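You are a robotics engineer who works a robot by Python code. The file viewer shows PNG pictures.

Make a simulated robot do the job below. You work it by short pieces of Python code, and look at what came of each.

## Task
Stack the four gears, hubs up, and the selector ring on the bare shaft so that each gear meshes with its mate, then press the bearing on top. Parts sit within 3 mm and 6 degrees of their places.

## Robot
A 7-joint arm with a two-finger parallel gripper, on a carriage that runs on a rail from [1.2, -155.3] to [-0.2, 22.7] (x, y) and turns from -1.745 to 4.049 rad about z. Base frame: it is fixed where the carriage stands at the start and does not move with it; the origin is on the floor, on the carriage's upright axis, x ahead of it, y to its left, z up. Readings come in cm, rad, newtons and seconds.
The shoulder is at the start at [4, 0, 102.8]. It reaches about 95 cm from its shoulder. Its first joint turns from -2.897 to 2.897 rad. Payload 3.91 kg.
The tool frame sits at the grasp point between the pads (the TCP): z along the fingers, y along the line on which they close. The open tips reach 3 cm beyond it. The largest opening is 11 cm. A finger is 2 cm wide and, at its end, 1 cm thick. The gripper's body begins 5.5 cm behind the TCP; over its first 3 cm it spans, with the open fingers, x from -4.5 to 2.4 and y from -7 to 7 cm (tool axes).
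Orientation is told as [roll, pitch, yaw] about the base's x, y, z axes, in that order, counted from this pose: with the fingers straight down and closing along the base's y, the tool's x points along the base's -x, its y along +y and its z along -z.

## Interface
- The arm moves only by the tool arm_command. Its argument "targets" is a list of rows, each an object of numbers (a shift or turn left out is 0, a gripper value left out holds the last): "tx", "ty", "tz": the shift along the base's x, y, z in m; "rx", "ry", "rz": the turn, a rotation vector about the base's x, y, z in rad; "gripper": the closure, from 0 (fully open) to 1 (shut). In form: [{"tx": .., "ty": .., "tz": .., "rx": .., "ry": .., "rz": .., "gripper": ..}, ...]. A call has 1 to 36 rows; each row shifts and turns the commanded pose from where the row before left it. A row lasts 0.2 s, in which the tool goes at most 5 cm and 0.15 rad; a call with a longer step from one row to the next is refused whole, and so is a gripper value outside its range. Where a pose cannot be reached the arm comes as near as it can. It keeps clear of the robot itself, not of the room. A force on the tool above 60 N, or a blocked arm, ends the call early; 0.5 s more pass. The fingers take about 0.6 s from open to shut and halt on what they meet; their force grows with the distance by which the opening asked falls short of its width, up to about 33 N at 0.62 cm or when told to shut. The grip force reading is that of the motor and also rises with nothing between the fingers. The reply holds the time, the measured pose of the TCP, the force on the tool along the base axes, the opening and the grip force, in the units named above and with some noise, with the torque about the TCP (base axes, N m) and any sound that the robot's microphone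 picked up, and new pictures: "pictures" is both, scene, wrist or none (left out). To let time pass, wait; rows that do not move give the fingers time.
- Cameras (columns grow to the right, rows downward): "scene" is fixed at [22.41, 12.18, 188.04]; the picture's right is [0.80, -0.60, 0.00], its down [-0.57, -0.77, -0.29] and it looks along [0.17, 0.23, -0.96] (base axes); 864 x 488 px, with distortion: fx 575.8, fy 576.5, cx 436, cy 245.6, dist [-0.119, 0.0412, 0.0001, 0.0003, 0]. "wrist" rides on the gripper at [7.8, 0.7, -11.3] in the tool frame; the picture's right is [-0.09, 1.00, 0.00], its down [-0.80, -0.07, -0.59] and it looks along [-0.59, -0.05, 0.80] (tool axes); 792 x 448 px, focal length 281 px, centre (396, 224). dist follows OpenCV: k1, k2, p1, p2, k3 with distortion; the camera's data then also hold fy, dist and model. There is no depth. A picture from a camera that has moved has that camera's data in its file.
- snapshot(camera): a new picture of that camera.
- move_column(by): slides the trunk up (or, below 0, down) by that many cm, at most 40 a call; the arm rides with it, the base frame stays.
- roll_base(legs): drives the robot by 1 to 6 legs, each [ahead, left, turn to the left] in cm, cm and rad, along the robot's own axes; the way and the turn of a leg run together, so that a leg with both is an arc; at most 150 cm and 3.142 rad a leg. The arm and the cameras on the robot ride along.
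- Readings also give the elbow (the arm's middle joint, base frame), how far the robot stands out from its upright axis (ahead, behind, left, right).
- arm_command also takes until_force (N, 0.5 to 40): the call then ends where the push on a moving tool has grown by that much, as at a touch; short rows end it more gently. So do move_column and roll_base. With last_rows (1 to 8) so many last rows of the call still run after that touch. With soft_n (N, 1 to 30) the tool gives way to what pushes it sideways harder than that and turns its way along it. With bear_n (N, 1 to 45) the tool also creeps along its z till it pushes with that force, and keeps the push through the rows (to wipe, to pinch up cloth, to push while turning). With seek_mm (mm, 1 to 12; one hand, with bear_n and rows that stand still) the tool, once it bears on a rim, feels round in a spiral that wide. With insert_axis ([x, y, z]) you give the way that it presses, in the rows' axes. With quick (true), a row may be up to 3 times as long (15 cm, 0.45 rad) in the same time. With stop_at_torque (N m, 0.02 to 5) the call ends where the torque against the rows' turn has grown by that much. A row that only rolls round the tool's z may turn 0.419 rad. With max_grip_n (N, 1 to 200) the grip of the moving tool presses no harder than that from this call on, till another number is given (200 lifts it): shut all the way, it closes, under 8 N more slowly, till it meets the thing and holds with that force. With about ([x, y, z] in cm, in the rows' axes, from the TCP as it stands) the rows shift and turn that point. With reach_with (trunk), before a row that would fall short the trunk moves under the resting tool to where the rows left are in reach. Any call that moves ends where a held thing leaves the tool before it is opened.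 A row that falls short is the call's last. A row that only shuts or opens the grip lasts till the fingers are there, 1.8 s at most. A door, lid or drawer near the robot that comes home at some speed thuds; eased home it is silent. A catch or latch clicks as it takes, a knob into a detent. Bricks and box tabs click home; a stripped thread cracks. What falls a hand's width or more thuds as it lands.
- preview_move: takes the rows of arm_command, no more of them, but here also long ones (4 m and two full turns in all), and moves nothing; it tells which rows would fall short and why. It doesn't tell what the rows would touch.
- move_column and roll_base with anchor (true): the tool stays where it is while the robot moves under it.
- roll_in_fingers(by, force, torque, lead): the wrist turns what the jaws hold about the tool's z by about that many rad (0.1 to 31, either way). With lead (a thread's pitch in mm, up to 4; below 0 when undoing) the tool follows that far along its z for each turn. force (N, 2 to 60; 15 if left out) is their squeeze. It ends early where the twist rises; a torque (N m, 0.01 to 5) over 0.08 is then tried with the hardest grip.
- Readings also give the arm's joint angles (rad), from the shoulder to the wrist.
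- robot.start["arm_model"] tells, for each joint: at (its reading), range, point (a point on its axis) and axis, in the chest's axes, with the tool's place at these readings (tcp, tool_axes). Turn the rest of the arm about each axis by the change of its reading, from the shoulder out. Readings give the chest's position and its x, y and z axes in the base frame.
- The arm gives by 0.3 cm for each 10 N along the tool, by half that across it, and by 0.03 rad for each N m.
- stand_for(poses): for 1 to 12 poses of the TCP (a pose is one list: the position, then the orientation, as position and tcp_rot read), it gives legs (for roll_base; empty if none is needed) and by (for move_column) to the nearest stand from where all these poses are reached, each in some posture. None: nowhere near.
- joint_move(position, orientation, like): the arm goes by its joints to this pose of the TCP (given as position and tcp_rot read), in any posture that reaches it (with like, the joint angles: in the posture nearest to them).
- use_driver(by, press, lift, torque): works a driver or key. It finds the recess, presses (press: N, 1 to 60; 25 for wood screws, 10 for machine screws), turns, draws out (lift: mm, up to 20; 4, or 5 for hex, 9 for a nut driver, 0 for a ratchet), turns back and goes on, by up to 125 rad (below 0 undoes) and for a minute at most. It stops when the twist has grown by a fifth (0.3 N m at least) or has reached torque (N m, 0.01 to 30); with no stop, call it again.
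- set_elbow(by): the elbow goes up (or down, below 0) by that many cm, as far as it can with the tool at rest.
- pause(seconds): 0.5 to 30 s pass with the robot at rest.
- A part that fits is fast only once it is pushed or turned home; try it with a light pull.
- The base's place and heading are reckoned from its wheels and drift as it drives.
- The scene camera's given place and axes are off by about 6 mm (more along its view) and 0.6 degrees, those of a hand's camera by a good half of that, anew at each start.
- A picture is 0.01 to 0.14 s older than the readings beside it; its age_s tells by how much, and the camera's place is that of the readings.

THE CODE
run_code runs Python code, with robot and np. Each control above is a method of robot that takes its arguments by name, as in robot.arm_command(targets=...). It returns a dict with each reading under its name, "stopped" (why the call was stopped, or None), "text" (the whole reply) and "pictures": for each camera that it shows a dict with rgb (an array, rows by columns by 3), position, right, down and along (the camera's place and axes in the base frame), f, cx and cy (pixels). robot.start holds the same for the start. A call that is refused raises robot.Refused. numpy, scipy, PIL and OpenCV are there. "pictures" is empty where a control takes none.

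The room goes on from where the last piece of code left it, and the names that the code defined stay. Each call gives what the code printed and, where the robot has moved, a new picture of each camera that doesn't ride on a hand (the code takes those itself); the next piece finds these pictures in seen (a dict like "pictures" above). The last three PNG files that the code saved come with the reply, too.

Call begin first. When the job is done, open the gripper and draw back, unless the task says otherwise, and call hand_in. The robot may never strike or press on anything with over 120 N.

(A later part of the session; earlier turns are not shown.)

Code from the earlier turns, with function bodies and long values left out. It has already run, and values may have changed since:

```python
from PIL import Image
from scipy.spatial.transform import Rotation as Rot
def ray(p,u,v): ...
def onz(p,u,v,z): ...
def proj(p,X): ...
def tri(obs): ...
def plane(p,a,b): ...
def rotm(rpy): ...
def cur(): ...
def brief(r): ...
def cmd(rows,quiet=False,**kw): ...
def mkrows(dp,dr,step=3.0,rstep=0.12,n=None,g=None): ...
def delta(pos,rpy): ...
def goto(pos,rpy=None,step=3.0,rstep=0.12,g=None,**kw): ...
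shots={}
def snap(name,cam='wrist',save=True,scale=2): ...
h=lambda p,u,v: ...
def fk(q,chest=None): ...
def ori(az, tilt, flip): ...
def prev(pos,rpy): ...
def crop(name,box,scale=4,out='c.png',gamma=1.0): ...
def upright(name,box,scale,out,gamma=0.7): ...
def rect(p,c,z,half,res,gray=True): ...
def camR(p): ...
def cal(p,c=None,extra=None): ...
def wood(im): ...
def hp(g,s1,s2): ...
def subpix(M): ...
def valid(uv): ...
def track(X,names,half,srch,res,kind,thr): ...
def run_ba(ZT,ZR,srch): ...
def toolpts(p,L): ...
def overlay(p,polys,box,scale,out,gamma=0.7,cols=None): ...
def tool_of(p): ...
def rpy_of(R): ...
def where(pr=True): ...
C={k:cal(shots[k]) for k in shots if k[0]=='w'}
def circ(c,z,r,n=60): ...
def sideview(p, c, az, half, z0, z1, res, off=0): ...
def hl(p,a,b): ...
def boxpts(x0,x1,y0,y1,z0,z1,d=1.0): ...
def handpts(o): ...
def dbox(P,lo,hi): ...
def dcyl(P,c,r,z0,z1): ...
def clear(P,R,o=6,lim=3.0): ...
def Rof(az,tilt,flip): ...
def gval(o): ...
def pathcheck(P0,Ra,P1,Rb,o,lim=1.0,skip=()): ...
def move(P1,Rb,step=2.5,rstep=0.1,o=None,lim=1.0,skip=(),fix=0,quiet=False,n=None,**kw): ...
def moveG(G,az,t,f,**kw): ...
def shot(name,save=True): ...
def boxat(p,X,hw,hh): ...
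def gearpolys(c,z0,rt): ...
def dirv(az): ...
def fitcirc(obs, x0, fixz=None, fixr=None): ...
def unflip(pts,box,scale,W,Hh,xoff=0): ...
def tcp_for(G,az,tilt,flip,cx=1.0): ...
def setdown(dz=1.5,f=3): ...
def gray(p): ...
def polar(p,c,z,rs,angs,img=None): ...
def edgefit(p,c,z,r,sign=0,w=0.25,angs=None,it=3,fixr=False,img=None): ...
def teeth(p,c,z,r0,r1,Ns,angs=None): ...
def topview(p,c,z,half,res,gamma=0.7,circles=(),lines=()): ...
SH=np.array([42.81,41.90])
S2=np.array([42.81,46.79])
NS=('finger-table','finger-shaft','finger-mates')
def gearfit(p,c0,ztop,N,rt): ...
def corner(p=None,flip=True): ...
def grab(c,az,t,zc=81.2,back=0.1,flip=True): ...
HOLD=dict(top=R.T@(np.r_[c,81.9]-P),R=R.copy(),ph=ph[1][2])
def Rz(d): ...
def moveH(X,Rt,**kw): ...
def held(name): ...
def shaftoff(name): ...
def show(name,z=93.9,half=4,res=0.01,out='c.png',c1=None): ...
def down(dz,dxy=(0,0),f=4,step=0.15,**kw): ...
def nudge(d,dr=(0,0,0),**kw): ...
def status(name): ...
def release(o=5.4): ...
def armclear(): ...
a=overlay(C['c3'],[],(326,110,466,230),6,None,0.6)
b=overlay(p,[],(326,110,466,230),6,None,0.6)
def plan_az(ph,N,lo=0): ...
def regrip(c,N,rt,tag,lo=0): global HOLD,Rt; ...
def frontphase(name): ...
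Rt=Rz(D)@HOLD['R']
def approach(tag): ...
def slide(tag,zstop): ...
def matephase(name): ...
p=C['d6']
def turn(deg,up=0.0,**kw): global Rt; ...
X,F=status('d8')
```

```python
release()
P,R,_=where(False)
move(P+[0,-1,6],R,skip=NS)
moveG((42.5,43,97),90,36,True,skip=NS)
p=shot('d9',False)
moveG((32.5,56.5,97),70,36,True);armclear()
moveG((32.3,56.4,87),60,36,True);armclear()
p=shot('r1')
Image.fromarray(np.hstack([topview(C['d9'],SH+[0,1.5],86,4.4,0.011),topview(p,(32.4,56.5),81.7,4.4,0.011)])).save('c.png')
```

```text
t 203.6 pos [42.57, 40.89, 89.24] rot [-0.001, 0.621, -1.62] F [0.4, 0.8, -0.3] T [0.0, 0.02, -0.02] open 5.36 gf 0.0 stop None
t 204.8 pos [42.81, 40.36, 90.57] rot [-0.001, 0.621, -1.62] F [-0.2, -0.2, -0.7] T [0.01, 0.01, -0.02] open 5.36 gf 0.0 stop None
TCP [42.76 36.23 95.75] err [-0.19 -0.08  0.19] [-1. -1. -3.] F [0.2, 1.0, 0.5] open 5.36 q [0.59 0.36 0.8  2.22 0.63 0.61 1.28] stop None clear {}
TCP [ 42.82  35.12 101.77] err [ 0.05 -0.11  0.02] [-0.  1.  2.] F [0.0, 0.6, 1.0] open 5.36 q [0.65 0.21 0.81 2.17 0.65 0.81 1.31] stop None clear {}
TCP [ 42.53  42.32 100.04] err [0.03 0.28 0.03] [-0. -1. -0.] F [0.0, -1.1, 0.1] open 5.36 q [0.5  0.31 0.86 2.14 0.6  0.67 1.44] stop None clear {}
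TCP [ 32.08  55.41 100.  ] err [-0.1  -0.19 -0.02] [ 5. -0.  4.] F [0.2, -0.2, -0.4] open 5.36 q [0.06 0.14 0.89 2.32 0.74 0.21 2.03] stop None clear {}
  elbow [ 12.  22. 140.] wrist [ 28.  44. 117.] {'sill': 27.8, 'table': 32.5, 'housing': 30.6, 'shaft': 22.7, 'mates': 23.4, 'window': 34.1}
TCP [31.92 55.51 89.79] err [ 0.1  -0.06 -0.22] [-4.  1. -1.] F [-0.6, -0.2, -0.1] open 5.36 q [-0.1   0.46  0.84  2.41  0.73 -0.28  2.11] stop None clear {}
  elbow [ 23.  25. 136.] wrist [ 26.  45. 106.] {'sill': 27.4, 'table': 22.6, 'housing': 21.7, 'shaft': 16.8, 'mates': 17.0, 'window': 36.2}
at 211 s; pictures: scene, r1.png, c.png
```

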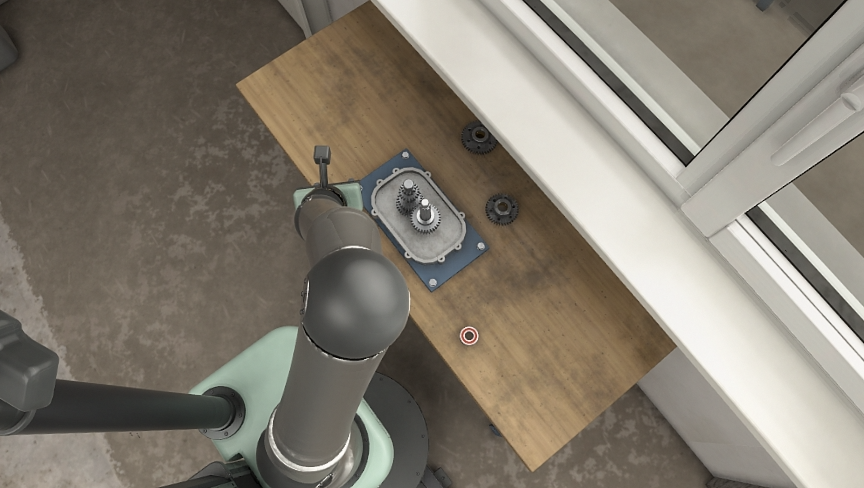

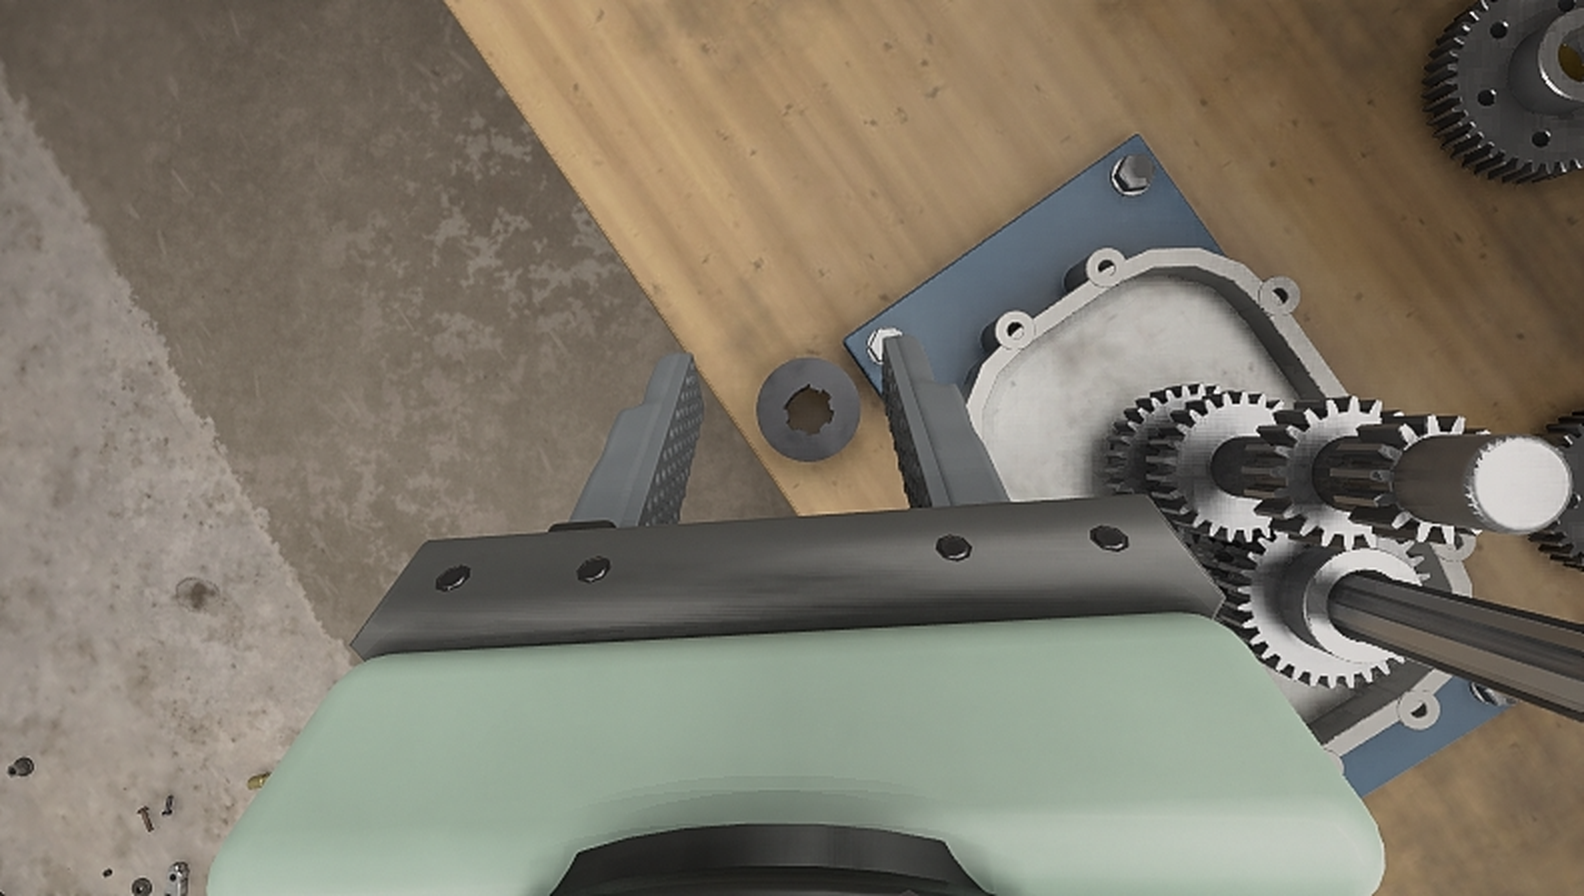

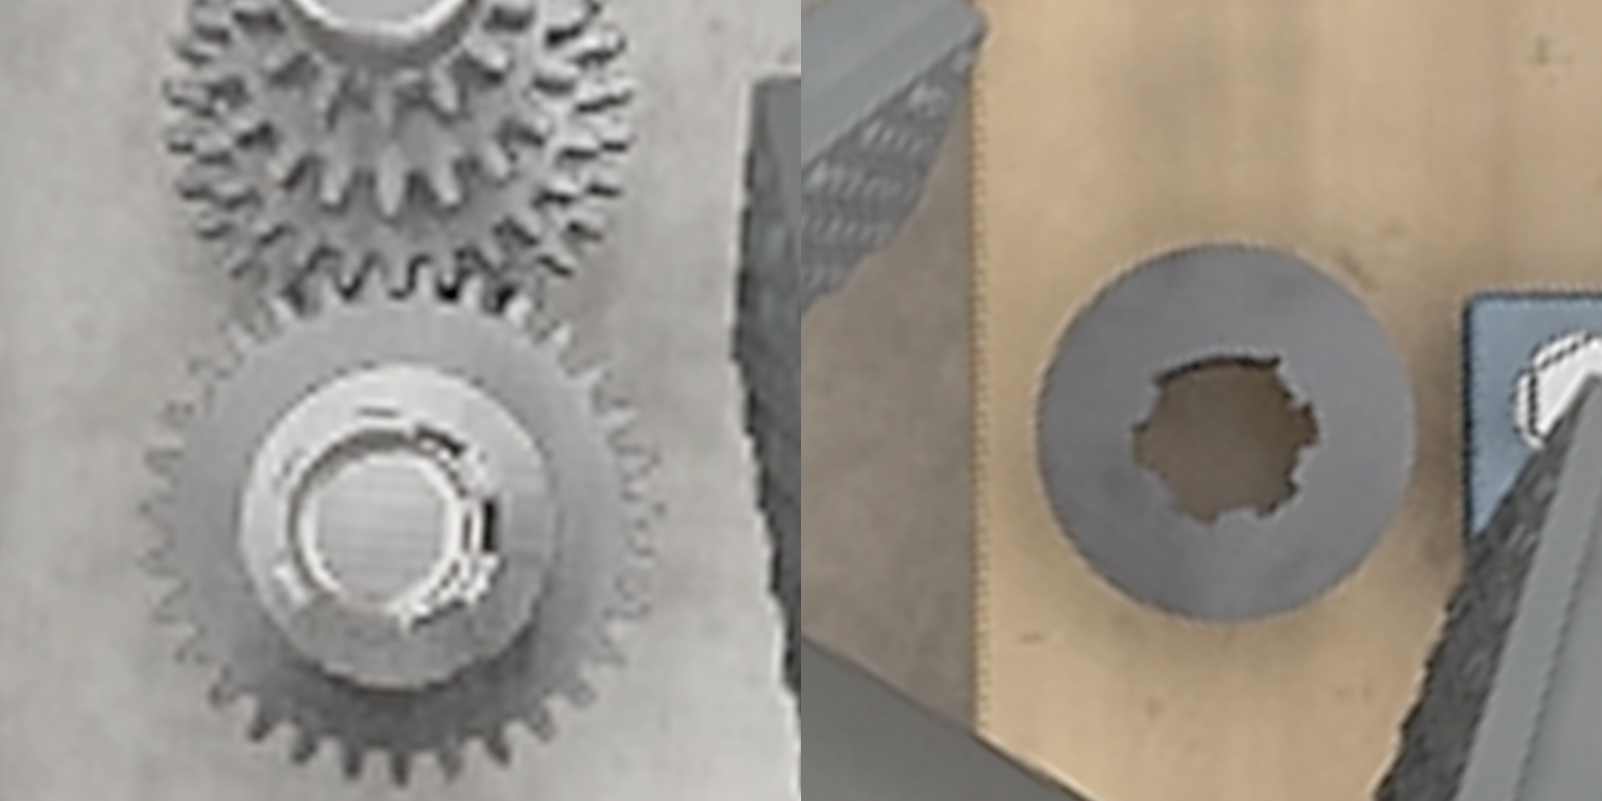

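```python
cR,rR,e=edgefit(C['r1'],(32.65,56.15),81.7,2.08,+1,w=0.3);print(cR,rR,e)
moveG((*(cR+[0,1.0]),83.5),60,36,True,step=1.5,o=6.5);armclear()
p=shot('r2',False);print(p['position']);print(edgefit(p,cR,81.7,2.08,+1,w=0.3))
a=np.hstack([topview(C['r2'],cR,81.7,2.4,0.006,0.6),topview(C['w11'],cR,81.7,2.4,0.006,0.6)])
b=np.hstack([topview(C['d6'],SH,92.6,1.6,0.004,1.3),topview(C['t1'],SH,92.6,1.6,0.004,1.3)])
Image.fromarray(a).save('c.png');Image.fromarray(b).save('d.png')
```

```text
[32.65196306 56.13965112] 2.085345867643615 0.008020549085190343
Traceback (most recent call last):
  File "code49", line 3, in <module>
    moveG((*(cR+[0,1.0]),83.5),60,36,True,step=1.5,o=6.5);armclear()
    ~~~~~^^^^^^^^^^^^^^^^^^^^^^^^^^^^^^^^^^^^^^^^^^^^^^^^
  File "code20", line 32, in moveG
    P,R=tcp_for(G,az,t,f);return move(P,R,**kw)
                                 ~~~~^^^^^^^^^^
  File "code20", line 14, in move
    if w and min(w.values())<lim: raise RuntimeError('too close %s'%w)
                                  ^^^^^^^^^^^^^^^^^^^^^^^^^^^^^^^^^^^^
RuntimeError: too close {'finger-housing': 0.8}
at 211 s; pictures: none, as the robot has not moved
```

```python
moveG((*(cR+[-0.1,1.2]),84.5),60,36,True,step=1.5,o=6.5);armclear()
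p=shot('r2',False);print(p['position']);print(edgefit(p,cR,81.7,2.08,+1,w=0.3))
a=np.hstack([topview(C['r2'],cR,81.7,2.4,0.006,0.6),topview(C['w11'],cR,81.7,2.4,0.006,0.6)])
b=np.hstack([topview(C['d6'],SH,92.6,1.6,0.004,1.3),topview(C['t1'],SH,92.6,1.6,0.004,1.3)])
Image.fromarray(a).save('c.png');Image.fromarray(b).save('d.png')
```

```text
TCP [32.01 56.7  87.66] err [-0.06  0.19  0.15] [-4.  0. -2.] F [0.3, 0.5, 0.1] open 6.45 q [-0.15  0.55  0.82  2.38  0.71 -0.36  2.1 ] stop None clear {'finger-housing': 1.8}
  elbow [ 25.  26. 134.] wrist [ 26.  46. 104.] {'sill': 27.2, 'table': 20.4, 'housing': 19.6, 'shaft': 15.7, 'mates': 15.5, 'window': 35.2}
[ 32.55937944  55.99842408 102.07418641]
(array([32.66483999, 56.23615413]), np.float64(2.0959901431048578), 0.0070023340847713555)
at 212 s; pictures: scene, c.png, d.png
```

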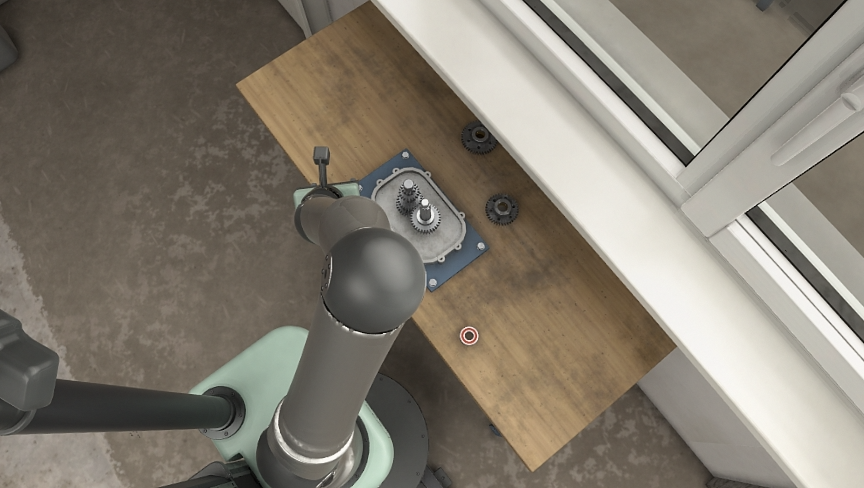

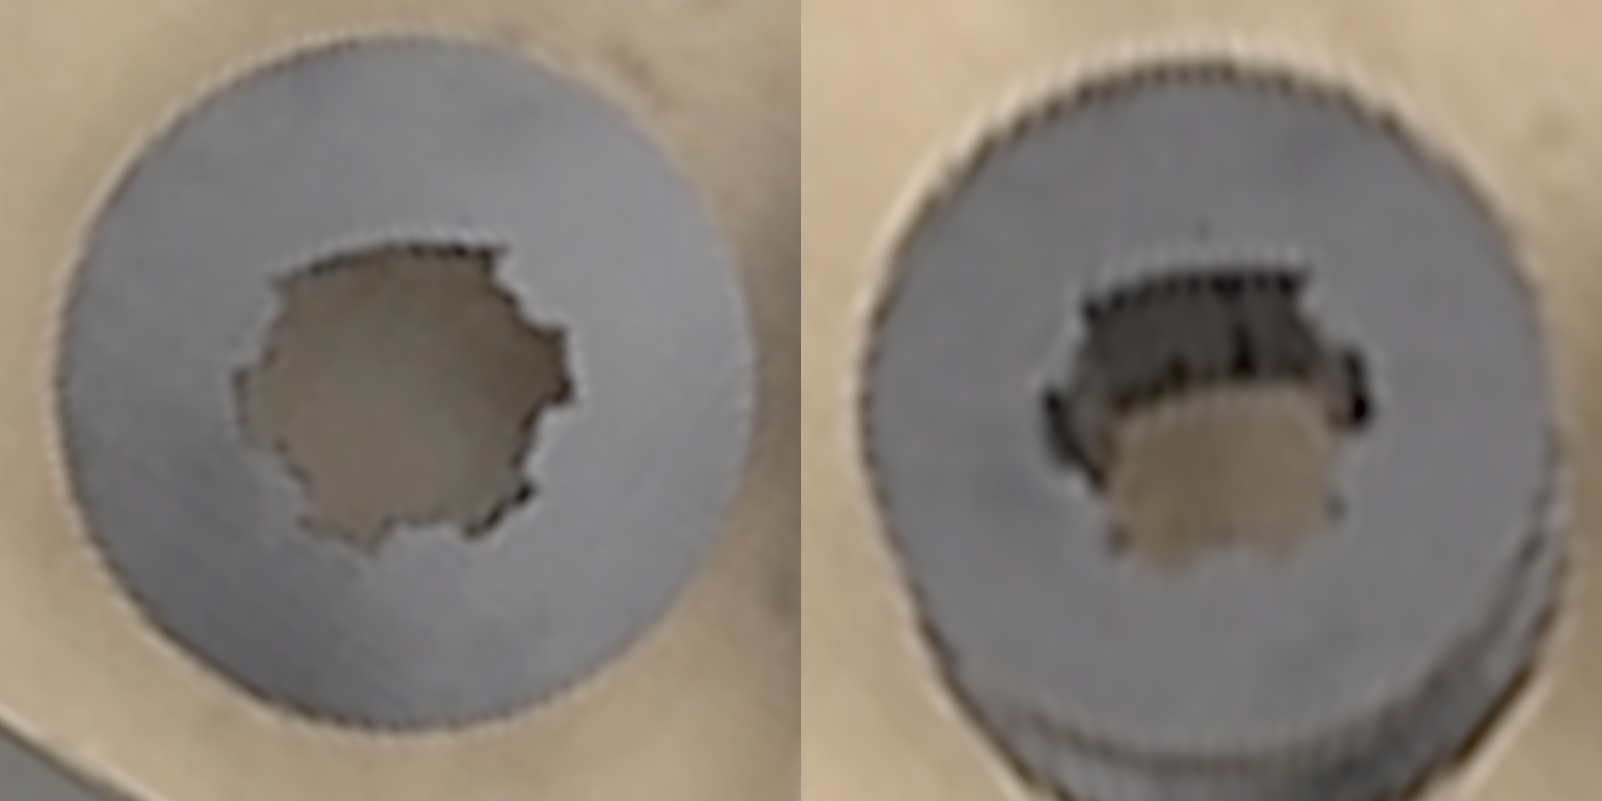

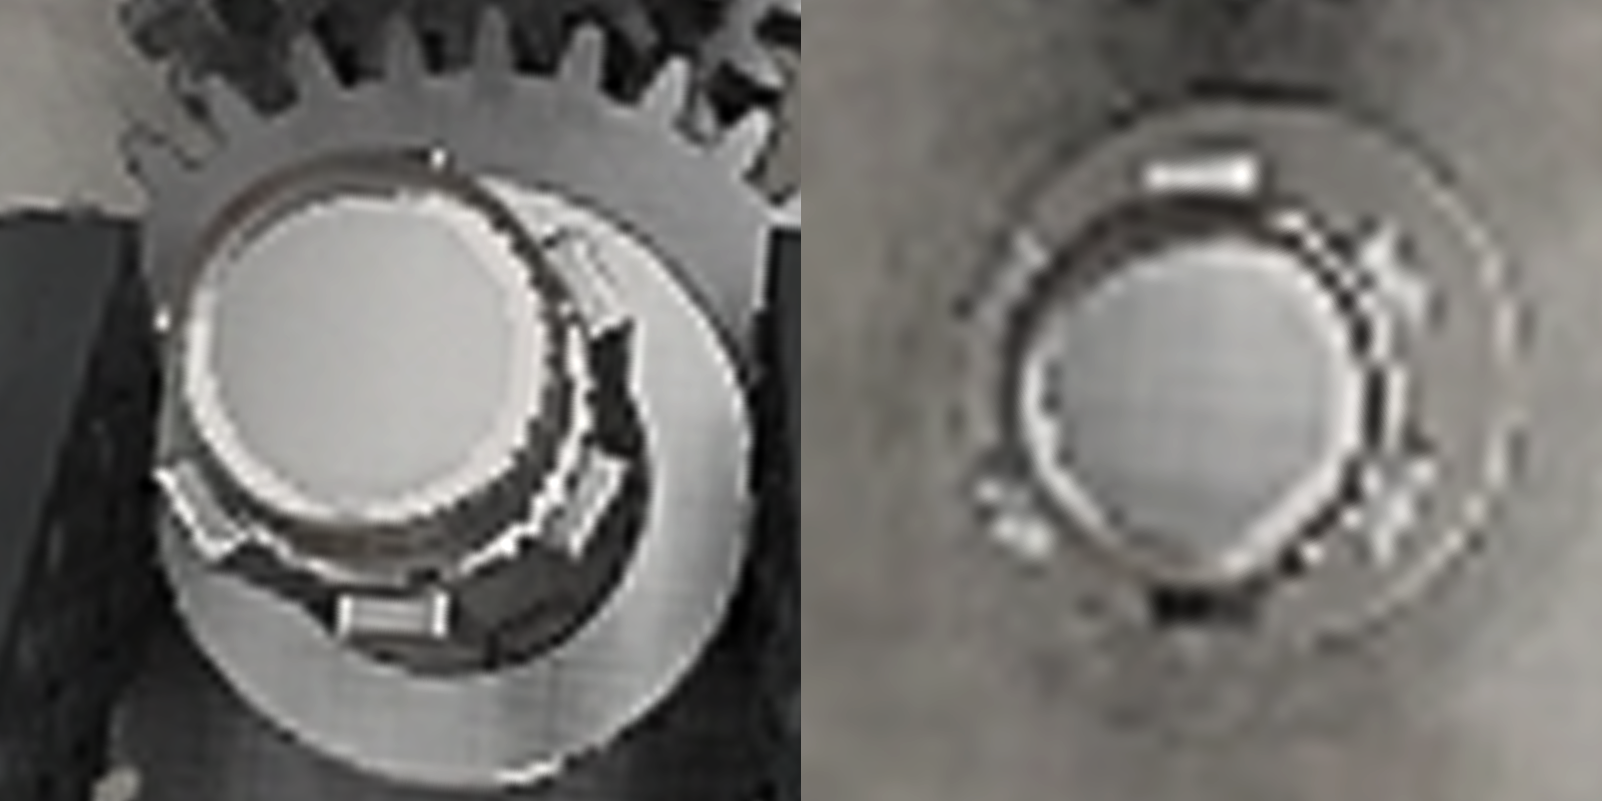

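```python
def slotphase(p,c,z,a0,a1):
    angs=np.radians(np.arange(a0,a1,0.5));im=p['rgb'].astype(float);img=im[...,0]-im[...,2]-0.6*im.mean(2)
    v=polar(p,c,z,np.linspace(0.89,0.99,4),angs,img).mean(1);v=v-v.mean();q=(v*np.exp(-6j*angs)).mean()
    return round(abs(q),1),round(np.degrees(-np.angle(q)/6)%60,2)
cR=edgefit(C['r2'],cR,81.7,2.08,+1,w=0.3)[0]
print(slotphase(C['r2'],cR,81.7,156,396),slotphase(C['r1'],edgefit(C['r1'],cR,81.7,2.08,+1,w=0.3)[0],81.7,156,396))
def prevG(G,az,t,f):
    P,R=tcp_for(G,az,t,f);P0,Ra,_=where(False)
    print(robot.preview_move(targets=mkrows(P-P0,Rot.from_matrix(R@Ra.T).as_rotvec(),1.5,0.1))['text'],pathcheck(P0,Ra,P,R,5.4))
prevG((*cR,80.2),10,36,True);prevG((*cR,80.2),16,36,True)
a=overlay(C['a6'],[circ(cR,81.7,2.09),circ(cR,80,2.09)],(732,180,792,240),12,None,0.45)
b=overlay(C['w1'],[],(732,25,792,85),12,None,0.45)
Image.fromarray(np.hstack([a,b])[::-1,::-1]).save('c.png')
```

```text
(np.float64(10.3), np.float64(7.24)) (np.float64(11.2), np.float64(7.5))
every row is in reach {'finger-housing': -0.1, 'finger-table': 0.2}
every row is in reach {'finger-housing': -0.2, 'finger-table': 0.2}
at 212 s; pictures: scene, c.png
```

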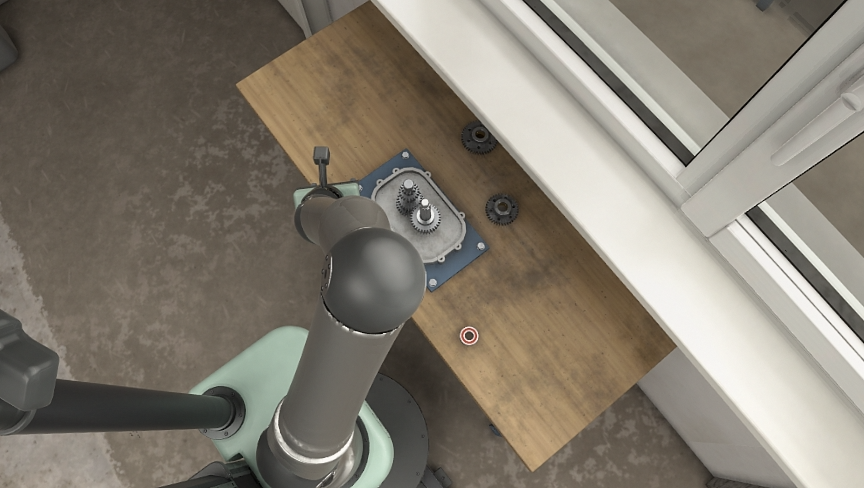

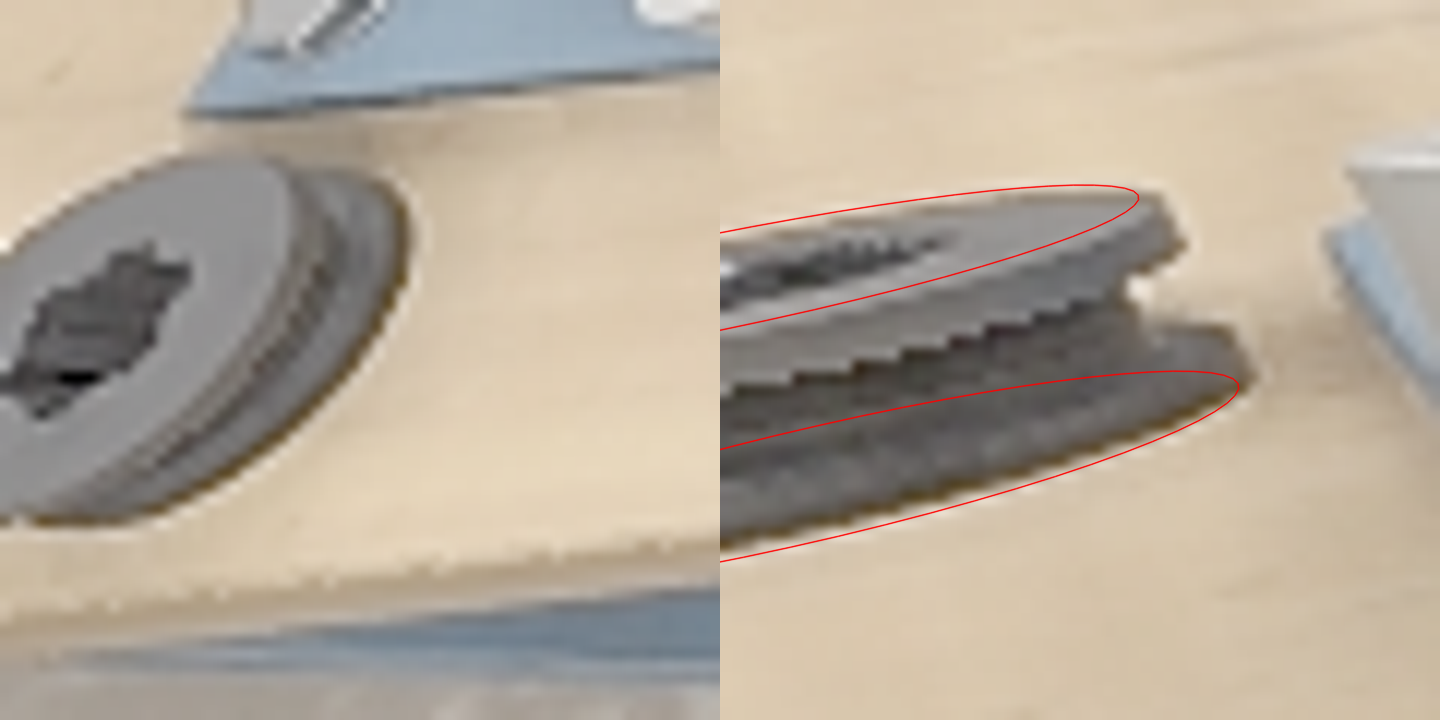

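```python
az=8
moveG((*cR,86.5),60,36,True,skip=NS)
moveG((*cR,86),az,36,True,skip=NS);armclear()
moveG(np.r_[cR,82.5]-0.08*dirv(az),az,36,True,skip=NS,step=1,fix=1,o=5.8);armclear()
p=shot('r3',False);cR,rR,e=edgefit(p,cR,81.6,2.08,+1,w=0.3);print(cR,rR,e,slotphase(p,cR,81.6,156,396),corner())
P,R=tcp_for(np.r_[cR,80.2]-0.08*dirv(az),az,36,True);print(clear(P,R,5.8))
Image.fromarray(topview(p,cR,81.6,4.4,0.011)).save('c.png')
```

```text
TCP [32.03 55.24 89.4 ] err [-0.16 -0.17 -0.12] [ 7.  1. -1.] F [0.5, -0.1, -0.6] open 6.45 q [-0.07  0.49  0.87  2.41  0.69 -0.31  2.12] stop None clear {'finger-housing': 1.9}
TCP [32.03 56.22 89.2 ] err [0.31 0.12 0.19] [-1.  2.  1.] F [0.8, 0.6, -0.6] open 6.45 q [-0.52  0.53  0.71  2.26  1.57 -0.83  2.33] stop None clear {}
  elbow [ 21.  33. 134.] wrist [ 20.  55. 106.] {'sill': 33.0, 'table': 23.2, 'housing': 23.8, 'shaft': 24.0, 'mates': 22.4, 'window': 39.2}
TCP [31.62 56.11 85.48] err [-0.02  0.01 -0.03] [-1.  2.  2.] F [-0.1, 0.3, -0.3] open 5.75 q [-0.56  0.62  0.67  2.27  1.45 -0.86  2.45] stop None clear {'finger-housing': 1.2}
  elbow [ 23.  35. 132.] wrist [ 20.  55. 102.] {'sill': 32.6, 'table': 20.0, 'housing': 21.1, 'shaft': 22.7, 'mates': 21.1, 'window': 37.2}
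[32.63830488 56.15712367] 2.093512110465185 0.03282828713600816 (np.float64(11.7), np.float64(11.71)) [32.55902199 56.23762024 82.46525831]
{'finger-table': 0.2, 'finger-housing': 0.6}
at 216 s; pictures: scene, c.png
```

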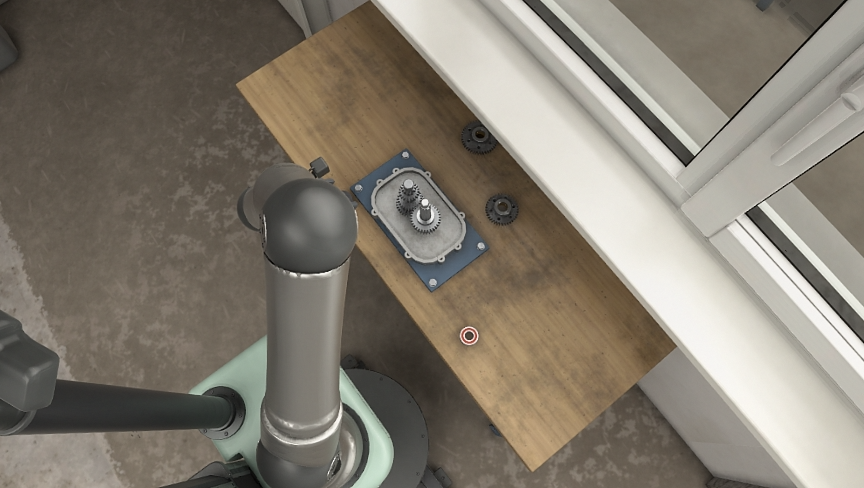

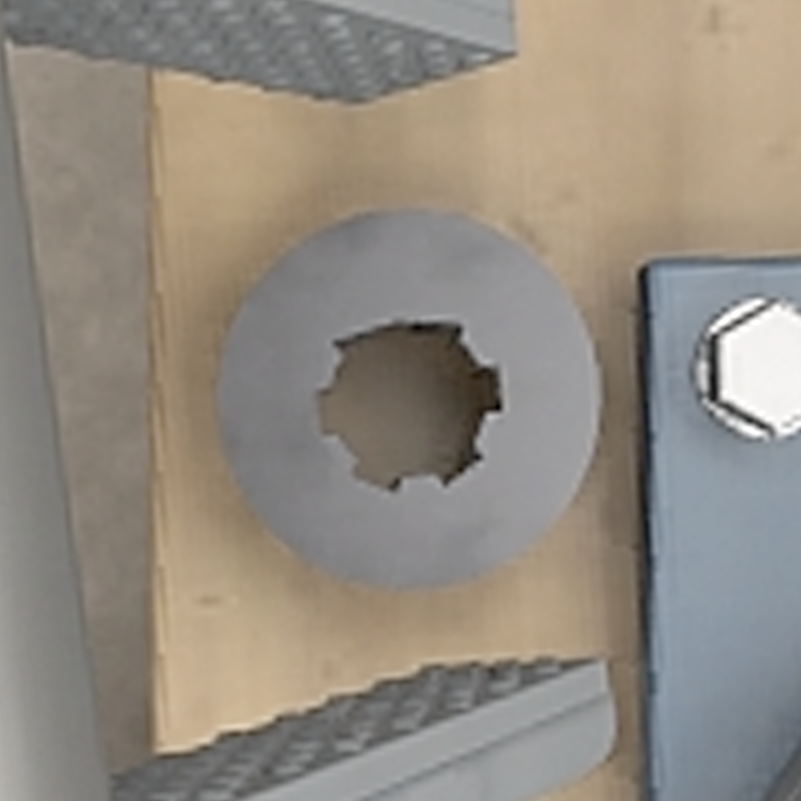

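```python
def chroma(p): im=p['rgb'].astype(float);return im[...,0]-im[...,2]
cR,rR,e=edgefit(p,cR,81.6,2.09,+1,w=0.3,img=chroma(p));print(cR,rR,e,slotphase(p,cR,81.6,156,396))
G=np.r_[cR,80.2]-0.08*dirv(az)
NS2=NS+('finger-housing',)
moveG(G+[0,0,0.3],az,36,True,skip=NS2,step=0.3,until_force=3)
g=corner();print(g,G)
r=cmd(mkrows(G-g,[0,0,0],n=3),until_force=3);print(corner())
r=cmd([{'gripper':gval(4.8)},{}],quiet=True);print(r['force'])
r=cmd([{'gripper':1.0},{},{},{}]);print('mean',r.get('mean force'),'corner',corner().round(2))
p=shot('r4',False);c,rR,e=edgefit(p,cR,81.6,2.09,+1,w=0.3,img=chroma(p),angs=np.r_[-35:45:3,150:225:3],fixr=True);print(c,rR,e,slotphase(p,c,81.6,156,396))
P,R=tool_of(shots['r4']);HOLD=dict(top=R.T@(np.r_[c,81.6]-P),R=R.copy());print(HOLD['top'])
r=cmd(mkrows([0,0,3],[0,0,0],n=5)+[{},{},{}]);print(r.get('mean force'))
p=shot('r5',False);X,R=held('r5');print(X,slotphase(p,X,X[2],156,396))
Image.fromarray(np.hstack([topview(C['r4'],c,81.6,3.2,0.008,circles=[circ(c,81.6,2.09),circ(c,81.6,.85)]),topview(p,X,X[2],3.2,0.008)])).save('c.png')
```

```text
[32.72896745 56.17068307] 2.102960865500773 0.006829332119157705 (np.float64(16.9), np.float64(7.47))
TCP [31.66 56.   83.51] err [-0.05 -0.03 -0.  ] [-0.  2.  2.] F [-1.0, 0.4, -0.3] open 5.75 q [-0.58  0.67  0.65  2.27  1.38 -0.87  2.51] stop None clear {}
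[32.59419964 56.13319159 80.49452206] [32.649746   56.15954923 80.2       ]
t 219.2 pos [31.52, 56.17, 83.07] rot [0.002, 0.624, -3.0] F [-0.4, 0.7, -0.3] T [-0.01, 0.0, -0.01] open 5.75 gf 0.0 stop None
[32.57410834 56.12689725 80.16352461]
[1.4, 0.8, -0.1]
t 221.1 pos [31.5, 56.16, 83.07] rot [-0.001, 0.629, -3.0] F [-0.1, -0.2, 0.2] T [0.0, -0.01, 0.01] open 4.11 gf 33.0 stop None
mean [-0.07, -0.29, 0.39] corner [32.52 56.2  80.11]
[32.65252585 56.22602853] 2.09 0.016320645928506572 (np.float64(17.9), np.float64(7.21))
[-0.01792893 -0.01564224  1.86902464]
t 222.8 pos [31.63, 56.24, 86.02] rot [-0.001, 0.629, -3.0] F [0.0, 0.9, 0.4] T [0.04, 0.03, 0.04] open 4.11 gf 33.1 stop None
[0.15, 0.43, -1.1]
[32.79517531 56.2707471  84.53159357] (np.float64(13.5), np.float64(7.27))
at 223 s; pictures: scene, c.png
```

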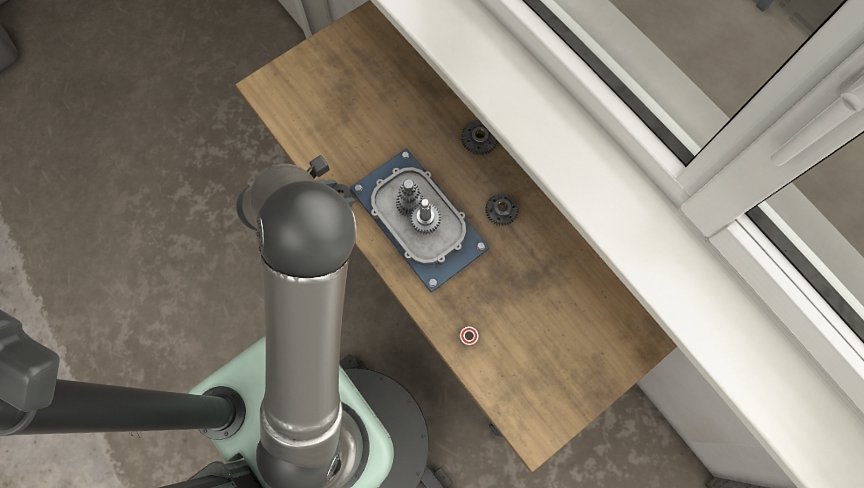

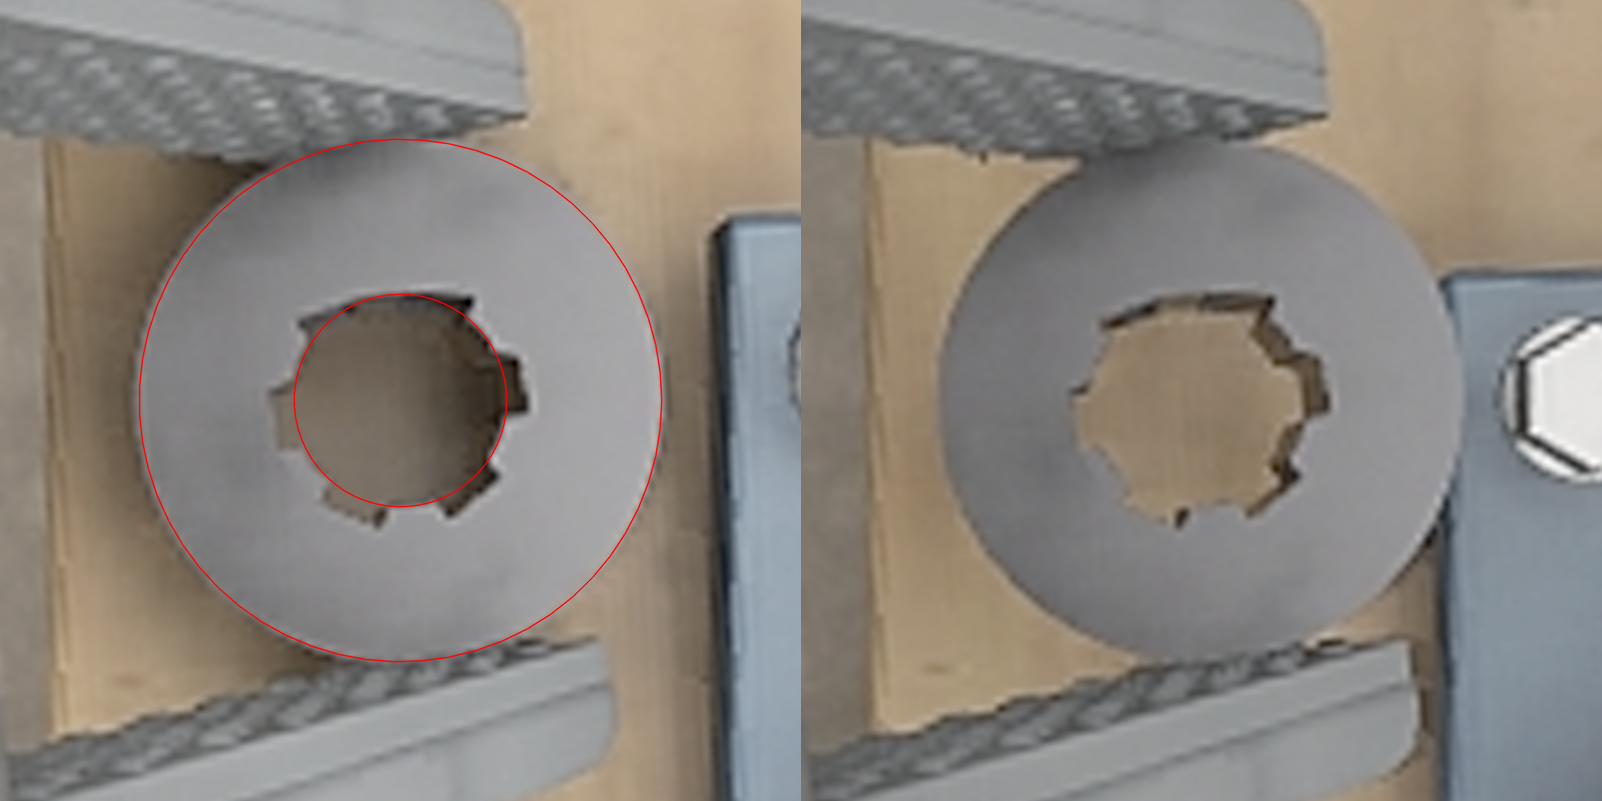

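```python
Rt=Rz(82.7)@HOLD['R']
moveH((33.5,56,98.5),HOLD['R']);armclear()
moveH((38,50,99),Rz(45)@HOLD['R']);armclear()
moveH((*SH,98.5),Rt);armclear()
moveH((*SH,96.2),Rt,step=0.6,fix=1)
def ringoff(name):
    p=shot(name,False);X,R=held(name)
    c1,r1,e=edgefit(p,X[:2],93.9,0.64,-1,w=0.18,fixr=True)
    c1,r1,e=edgefit(p,c1,93.9,0.64,-1,w=0.1)
    c2,r2,e2=edgefit(p,S2,92.95,0.86,-1)
    print(name,'ring',X.round(2),'shaft-ring',(c1-X[:2]).round(3),'r',round(r1,3),round(e,3),'by S2',(c2-S2+SH-X[:2]).round(3),round(r2,3),'tilt',(Rot.from_matrix(R@Rt.T).as_rotvec()*1000).round(1))
    return c1-X[:2],X,c1,r1
def showring(name,c1,half=2.4,res=0.006):
    p=C[name];X,R=held(name)
    sp=[]
    for a in range(30,390,60):
        u=dirv(a);w=dirv(a+90);o=np.r_[c1,92.6];sp.append(np.array([o+.82*u+.22*w,o+.97*u+.22*w,o+.97*u-.22*w,o+.82*u-.22*w]))
    sl=[]
    for a in range(30,390,60):
        u=dirv(a);w=dirv(a+90);o=X;sl.append(np.array([o+.81*u+.25*w,o+1.0*u+.25*w,o+1.0*u-.25*w,o+.81*u-.25*w]))
    Image.fromarray(np.hstack([topview(p,X,X[2],half,res),topview(p,X,X[2],half,res,circles=[circ(c1,93.9,.64),circ(X,X[2],2.09)],lines=sl)])).save('c.png')
d,X,c1,r1=ringoff('r6');showring('r6',c1)
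```

```text
TCP [32.32 55.78 99.97] err [-0.11 -0.05 -0.05] [ 1. -1.  1.] F [-0.7, -0.5, -0.8] open 4.11 q [-0.36  0.25  0.84  2.2   1.97 -0.78  1.9 ] stop None clear {'finger-housing': 1.7}
  elbow [ 14.  27. 139.] wrist [ 20.  54. 117.] {'sill': 34.9, 'table': 33.7, 'housing': 33.2, 'shaft': 29.7, 'mates': 28.7, 'window': 41.6}
TCP [ 37.26  49.24 100.64] err [-0.1   0.12  0.12] [-1. -0. -3.] F [0.0, 0.5, -1.9] open 4.11 q [ 0.67  0.23  1.42  2.35  2.64 -0.16  0.22] stop None clear {}
  elbow [ 13.  17. 140.] wrist [ 30.  40. 117.] {'sill': 26.3, 'table': 33.3, 'housing': 31.0, 'shaft': 22.4, 'mates': 23.8, 'window': 32.0}
TCP [ 43.11  40.83 100.02] err [ 0.27  0.01 -0.  ] [ 3. -2.  0.] F [0.5, -0.3, -0.8] open 4.11 q [ 0.9   1.03  1.64  2.13  2.38 -0.78 -0.54] stop None clear {}
  elbow [ 27.  -3. 123.] wrist [ 43.  29. 117.] {'sill': 15.1, 'table': 32.5, 'housing': 30.2, 'shaft': 21.9, 'mates': 25.1, 'window': 19.0}
TCP [43.04 40.79 98.13] err [ 0.2  -0.02  0.4 ] [-4.  3.  7.] F [0.3, -0.3, -1.6] open 4.11 q [ 0.88  1.05  1.6   2.15  2.35 -0.75 -0.54] stop None clear {}
r6 ring [43.   41.87 96.6 ] shaft-ring [-0.118  0.058] r 0.629 0.01 by S2 [-0.141  0.084] 0.867 tilt [-3.6  2.6  6.5]
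at 230 s; pictures: scene, c.png
```

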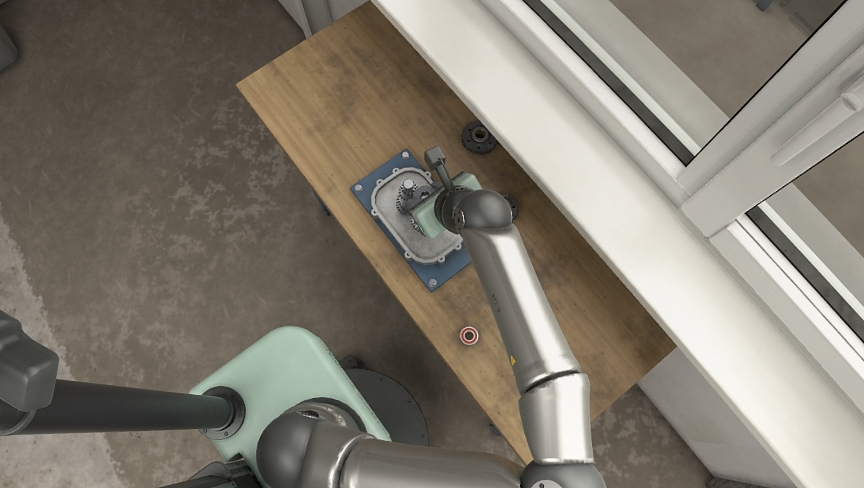

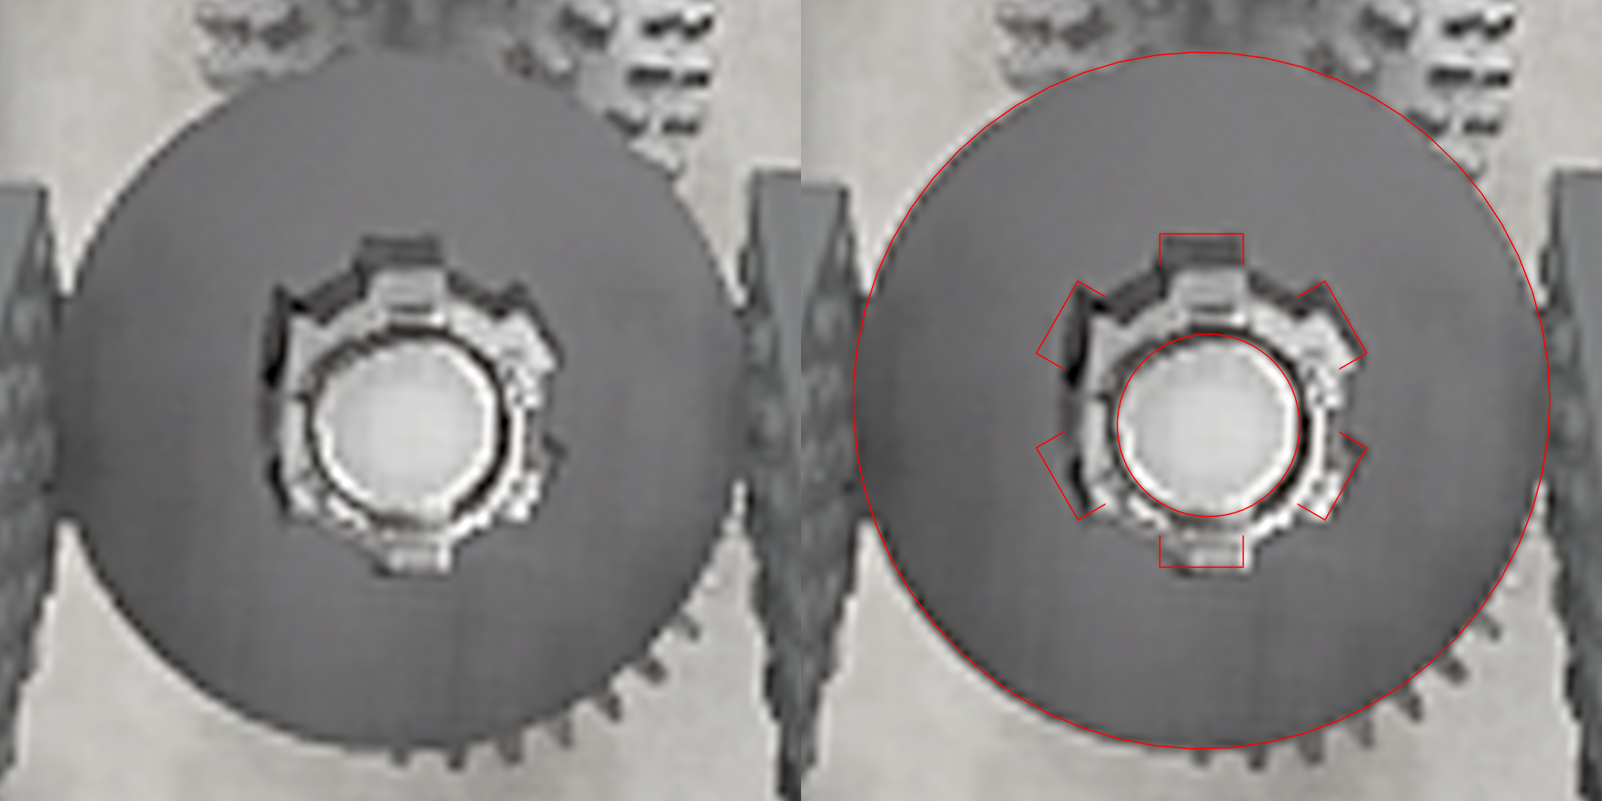

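```python
def ringview(name,Rq=None,half=1.4,res=0.0035,gamma=0.8):
    # view of ring top in the orientation it would have with the hand at Rt
    p=dict(C[name]);P,R=tool_of(shots[name]);X=P+R@HOLD['top'];Q=(Rt if Rq is None else Rq)@R.T
    p['position']=X+Q@(p['position']-X)
    for k in('right','down','along'):p[k]=Q@p[k]
    sl=[]
    for a in range(30,390,60):
        u=dirv(a);w=dirv(a+90);o=X;sl.append(np.array([o+.81*u+.25*w,o+1.0*u+.25*w,o+1.0*u-.25*w,o+.81*u-.25*w]))
    return topview(p,X,X[2],half,res,gamma,lines=sl)
Image.fromarray(np.hstack([ringview('r4'),ringview('r6')])).save('c.png')
def splview(name):
    p=C[name];c1,r1,e=edgefit(p,SH,93.9,0.64,-1,w=0.2,fixr=True);c1,r1,e=edgefit(p,c1,93.9,0.64,-1,w=0.1);sp=[]
    for a in range(30,390,60):
        u=dirv(a);w=dirv(a+90);o=np.r_[c1,92.55];sp.append(np.array([o+.8*u+.22*w,o+.97*u+.22*w,o+.97*u-.22*w,o+.8*u-.22*w]))
    return topview(p,c1,92.55,1.4,0.0035,1.2,lines=sp)
Image.fromarray(np.hstack([splview('d8'),splview('t1')])).save('d.png')
```

```text
at 230 s; pictures: c.png, d.png
```

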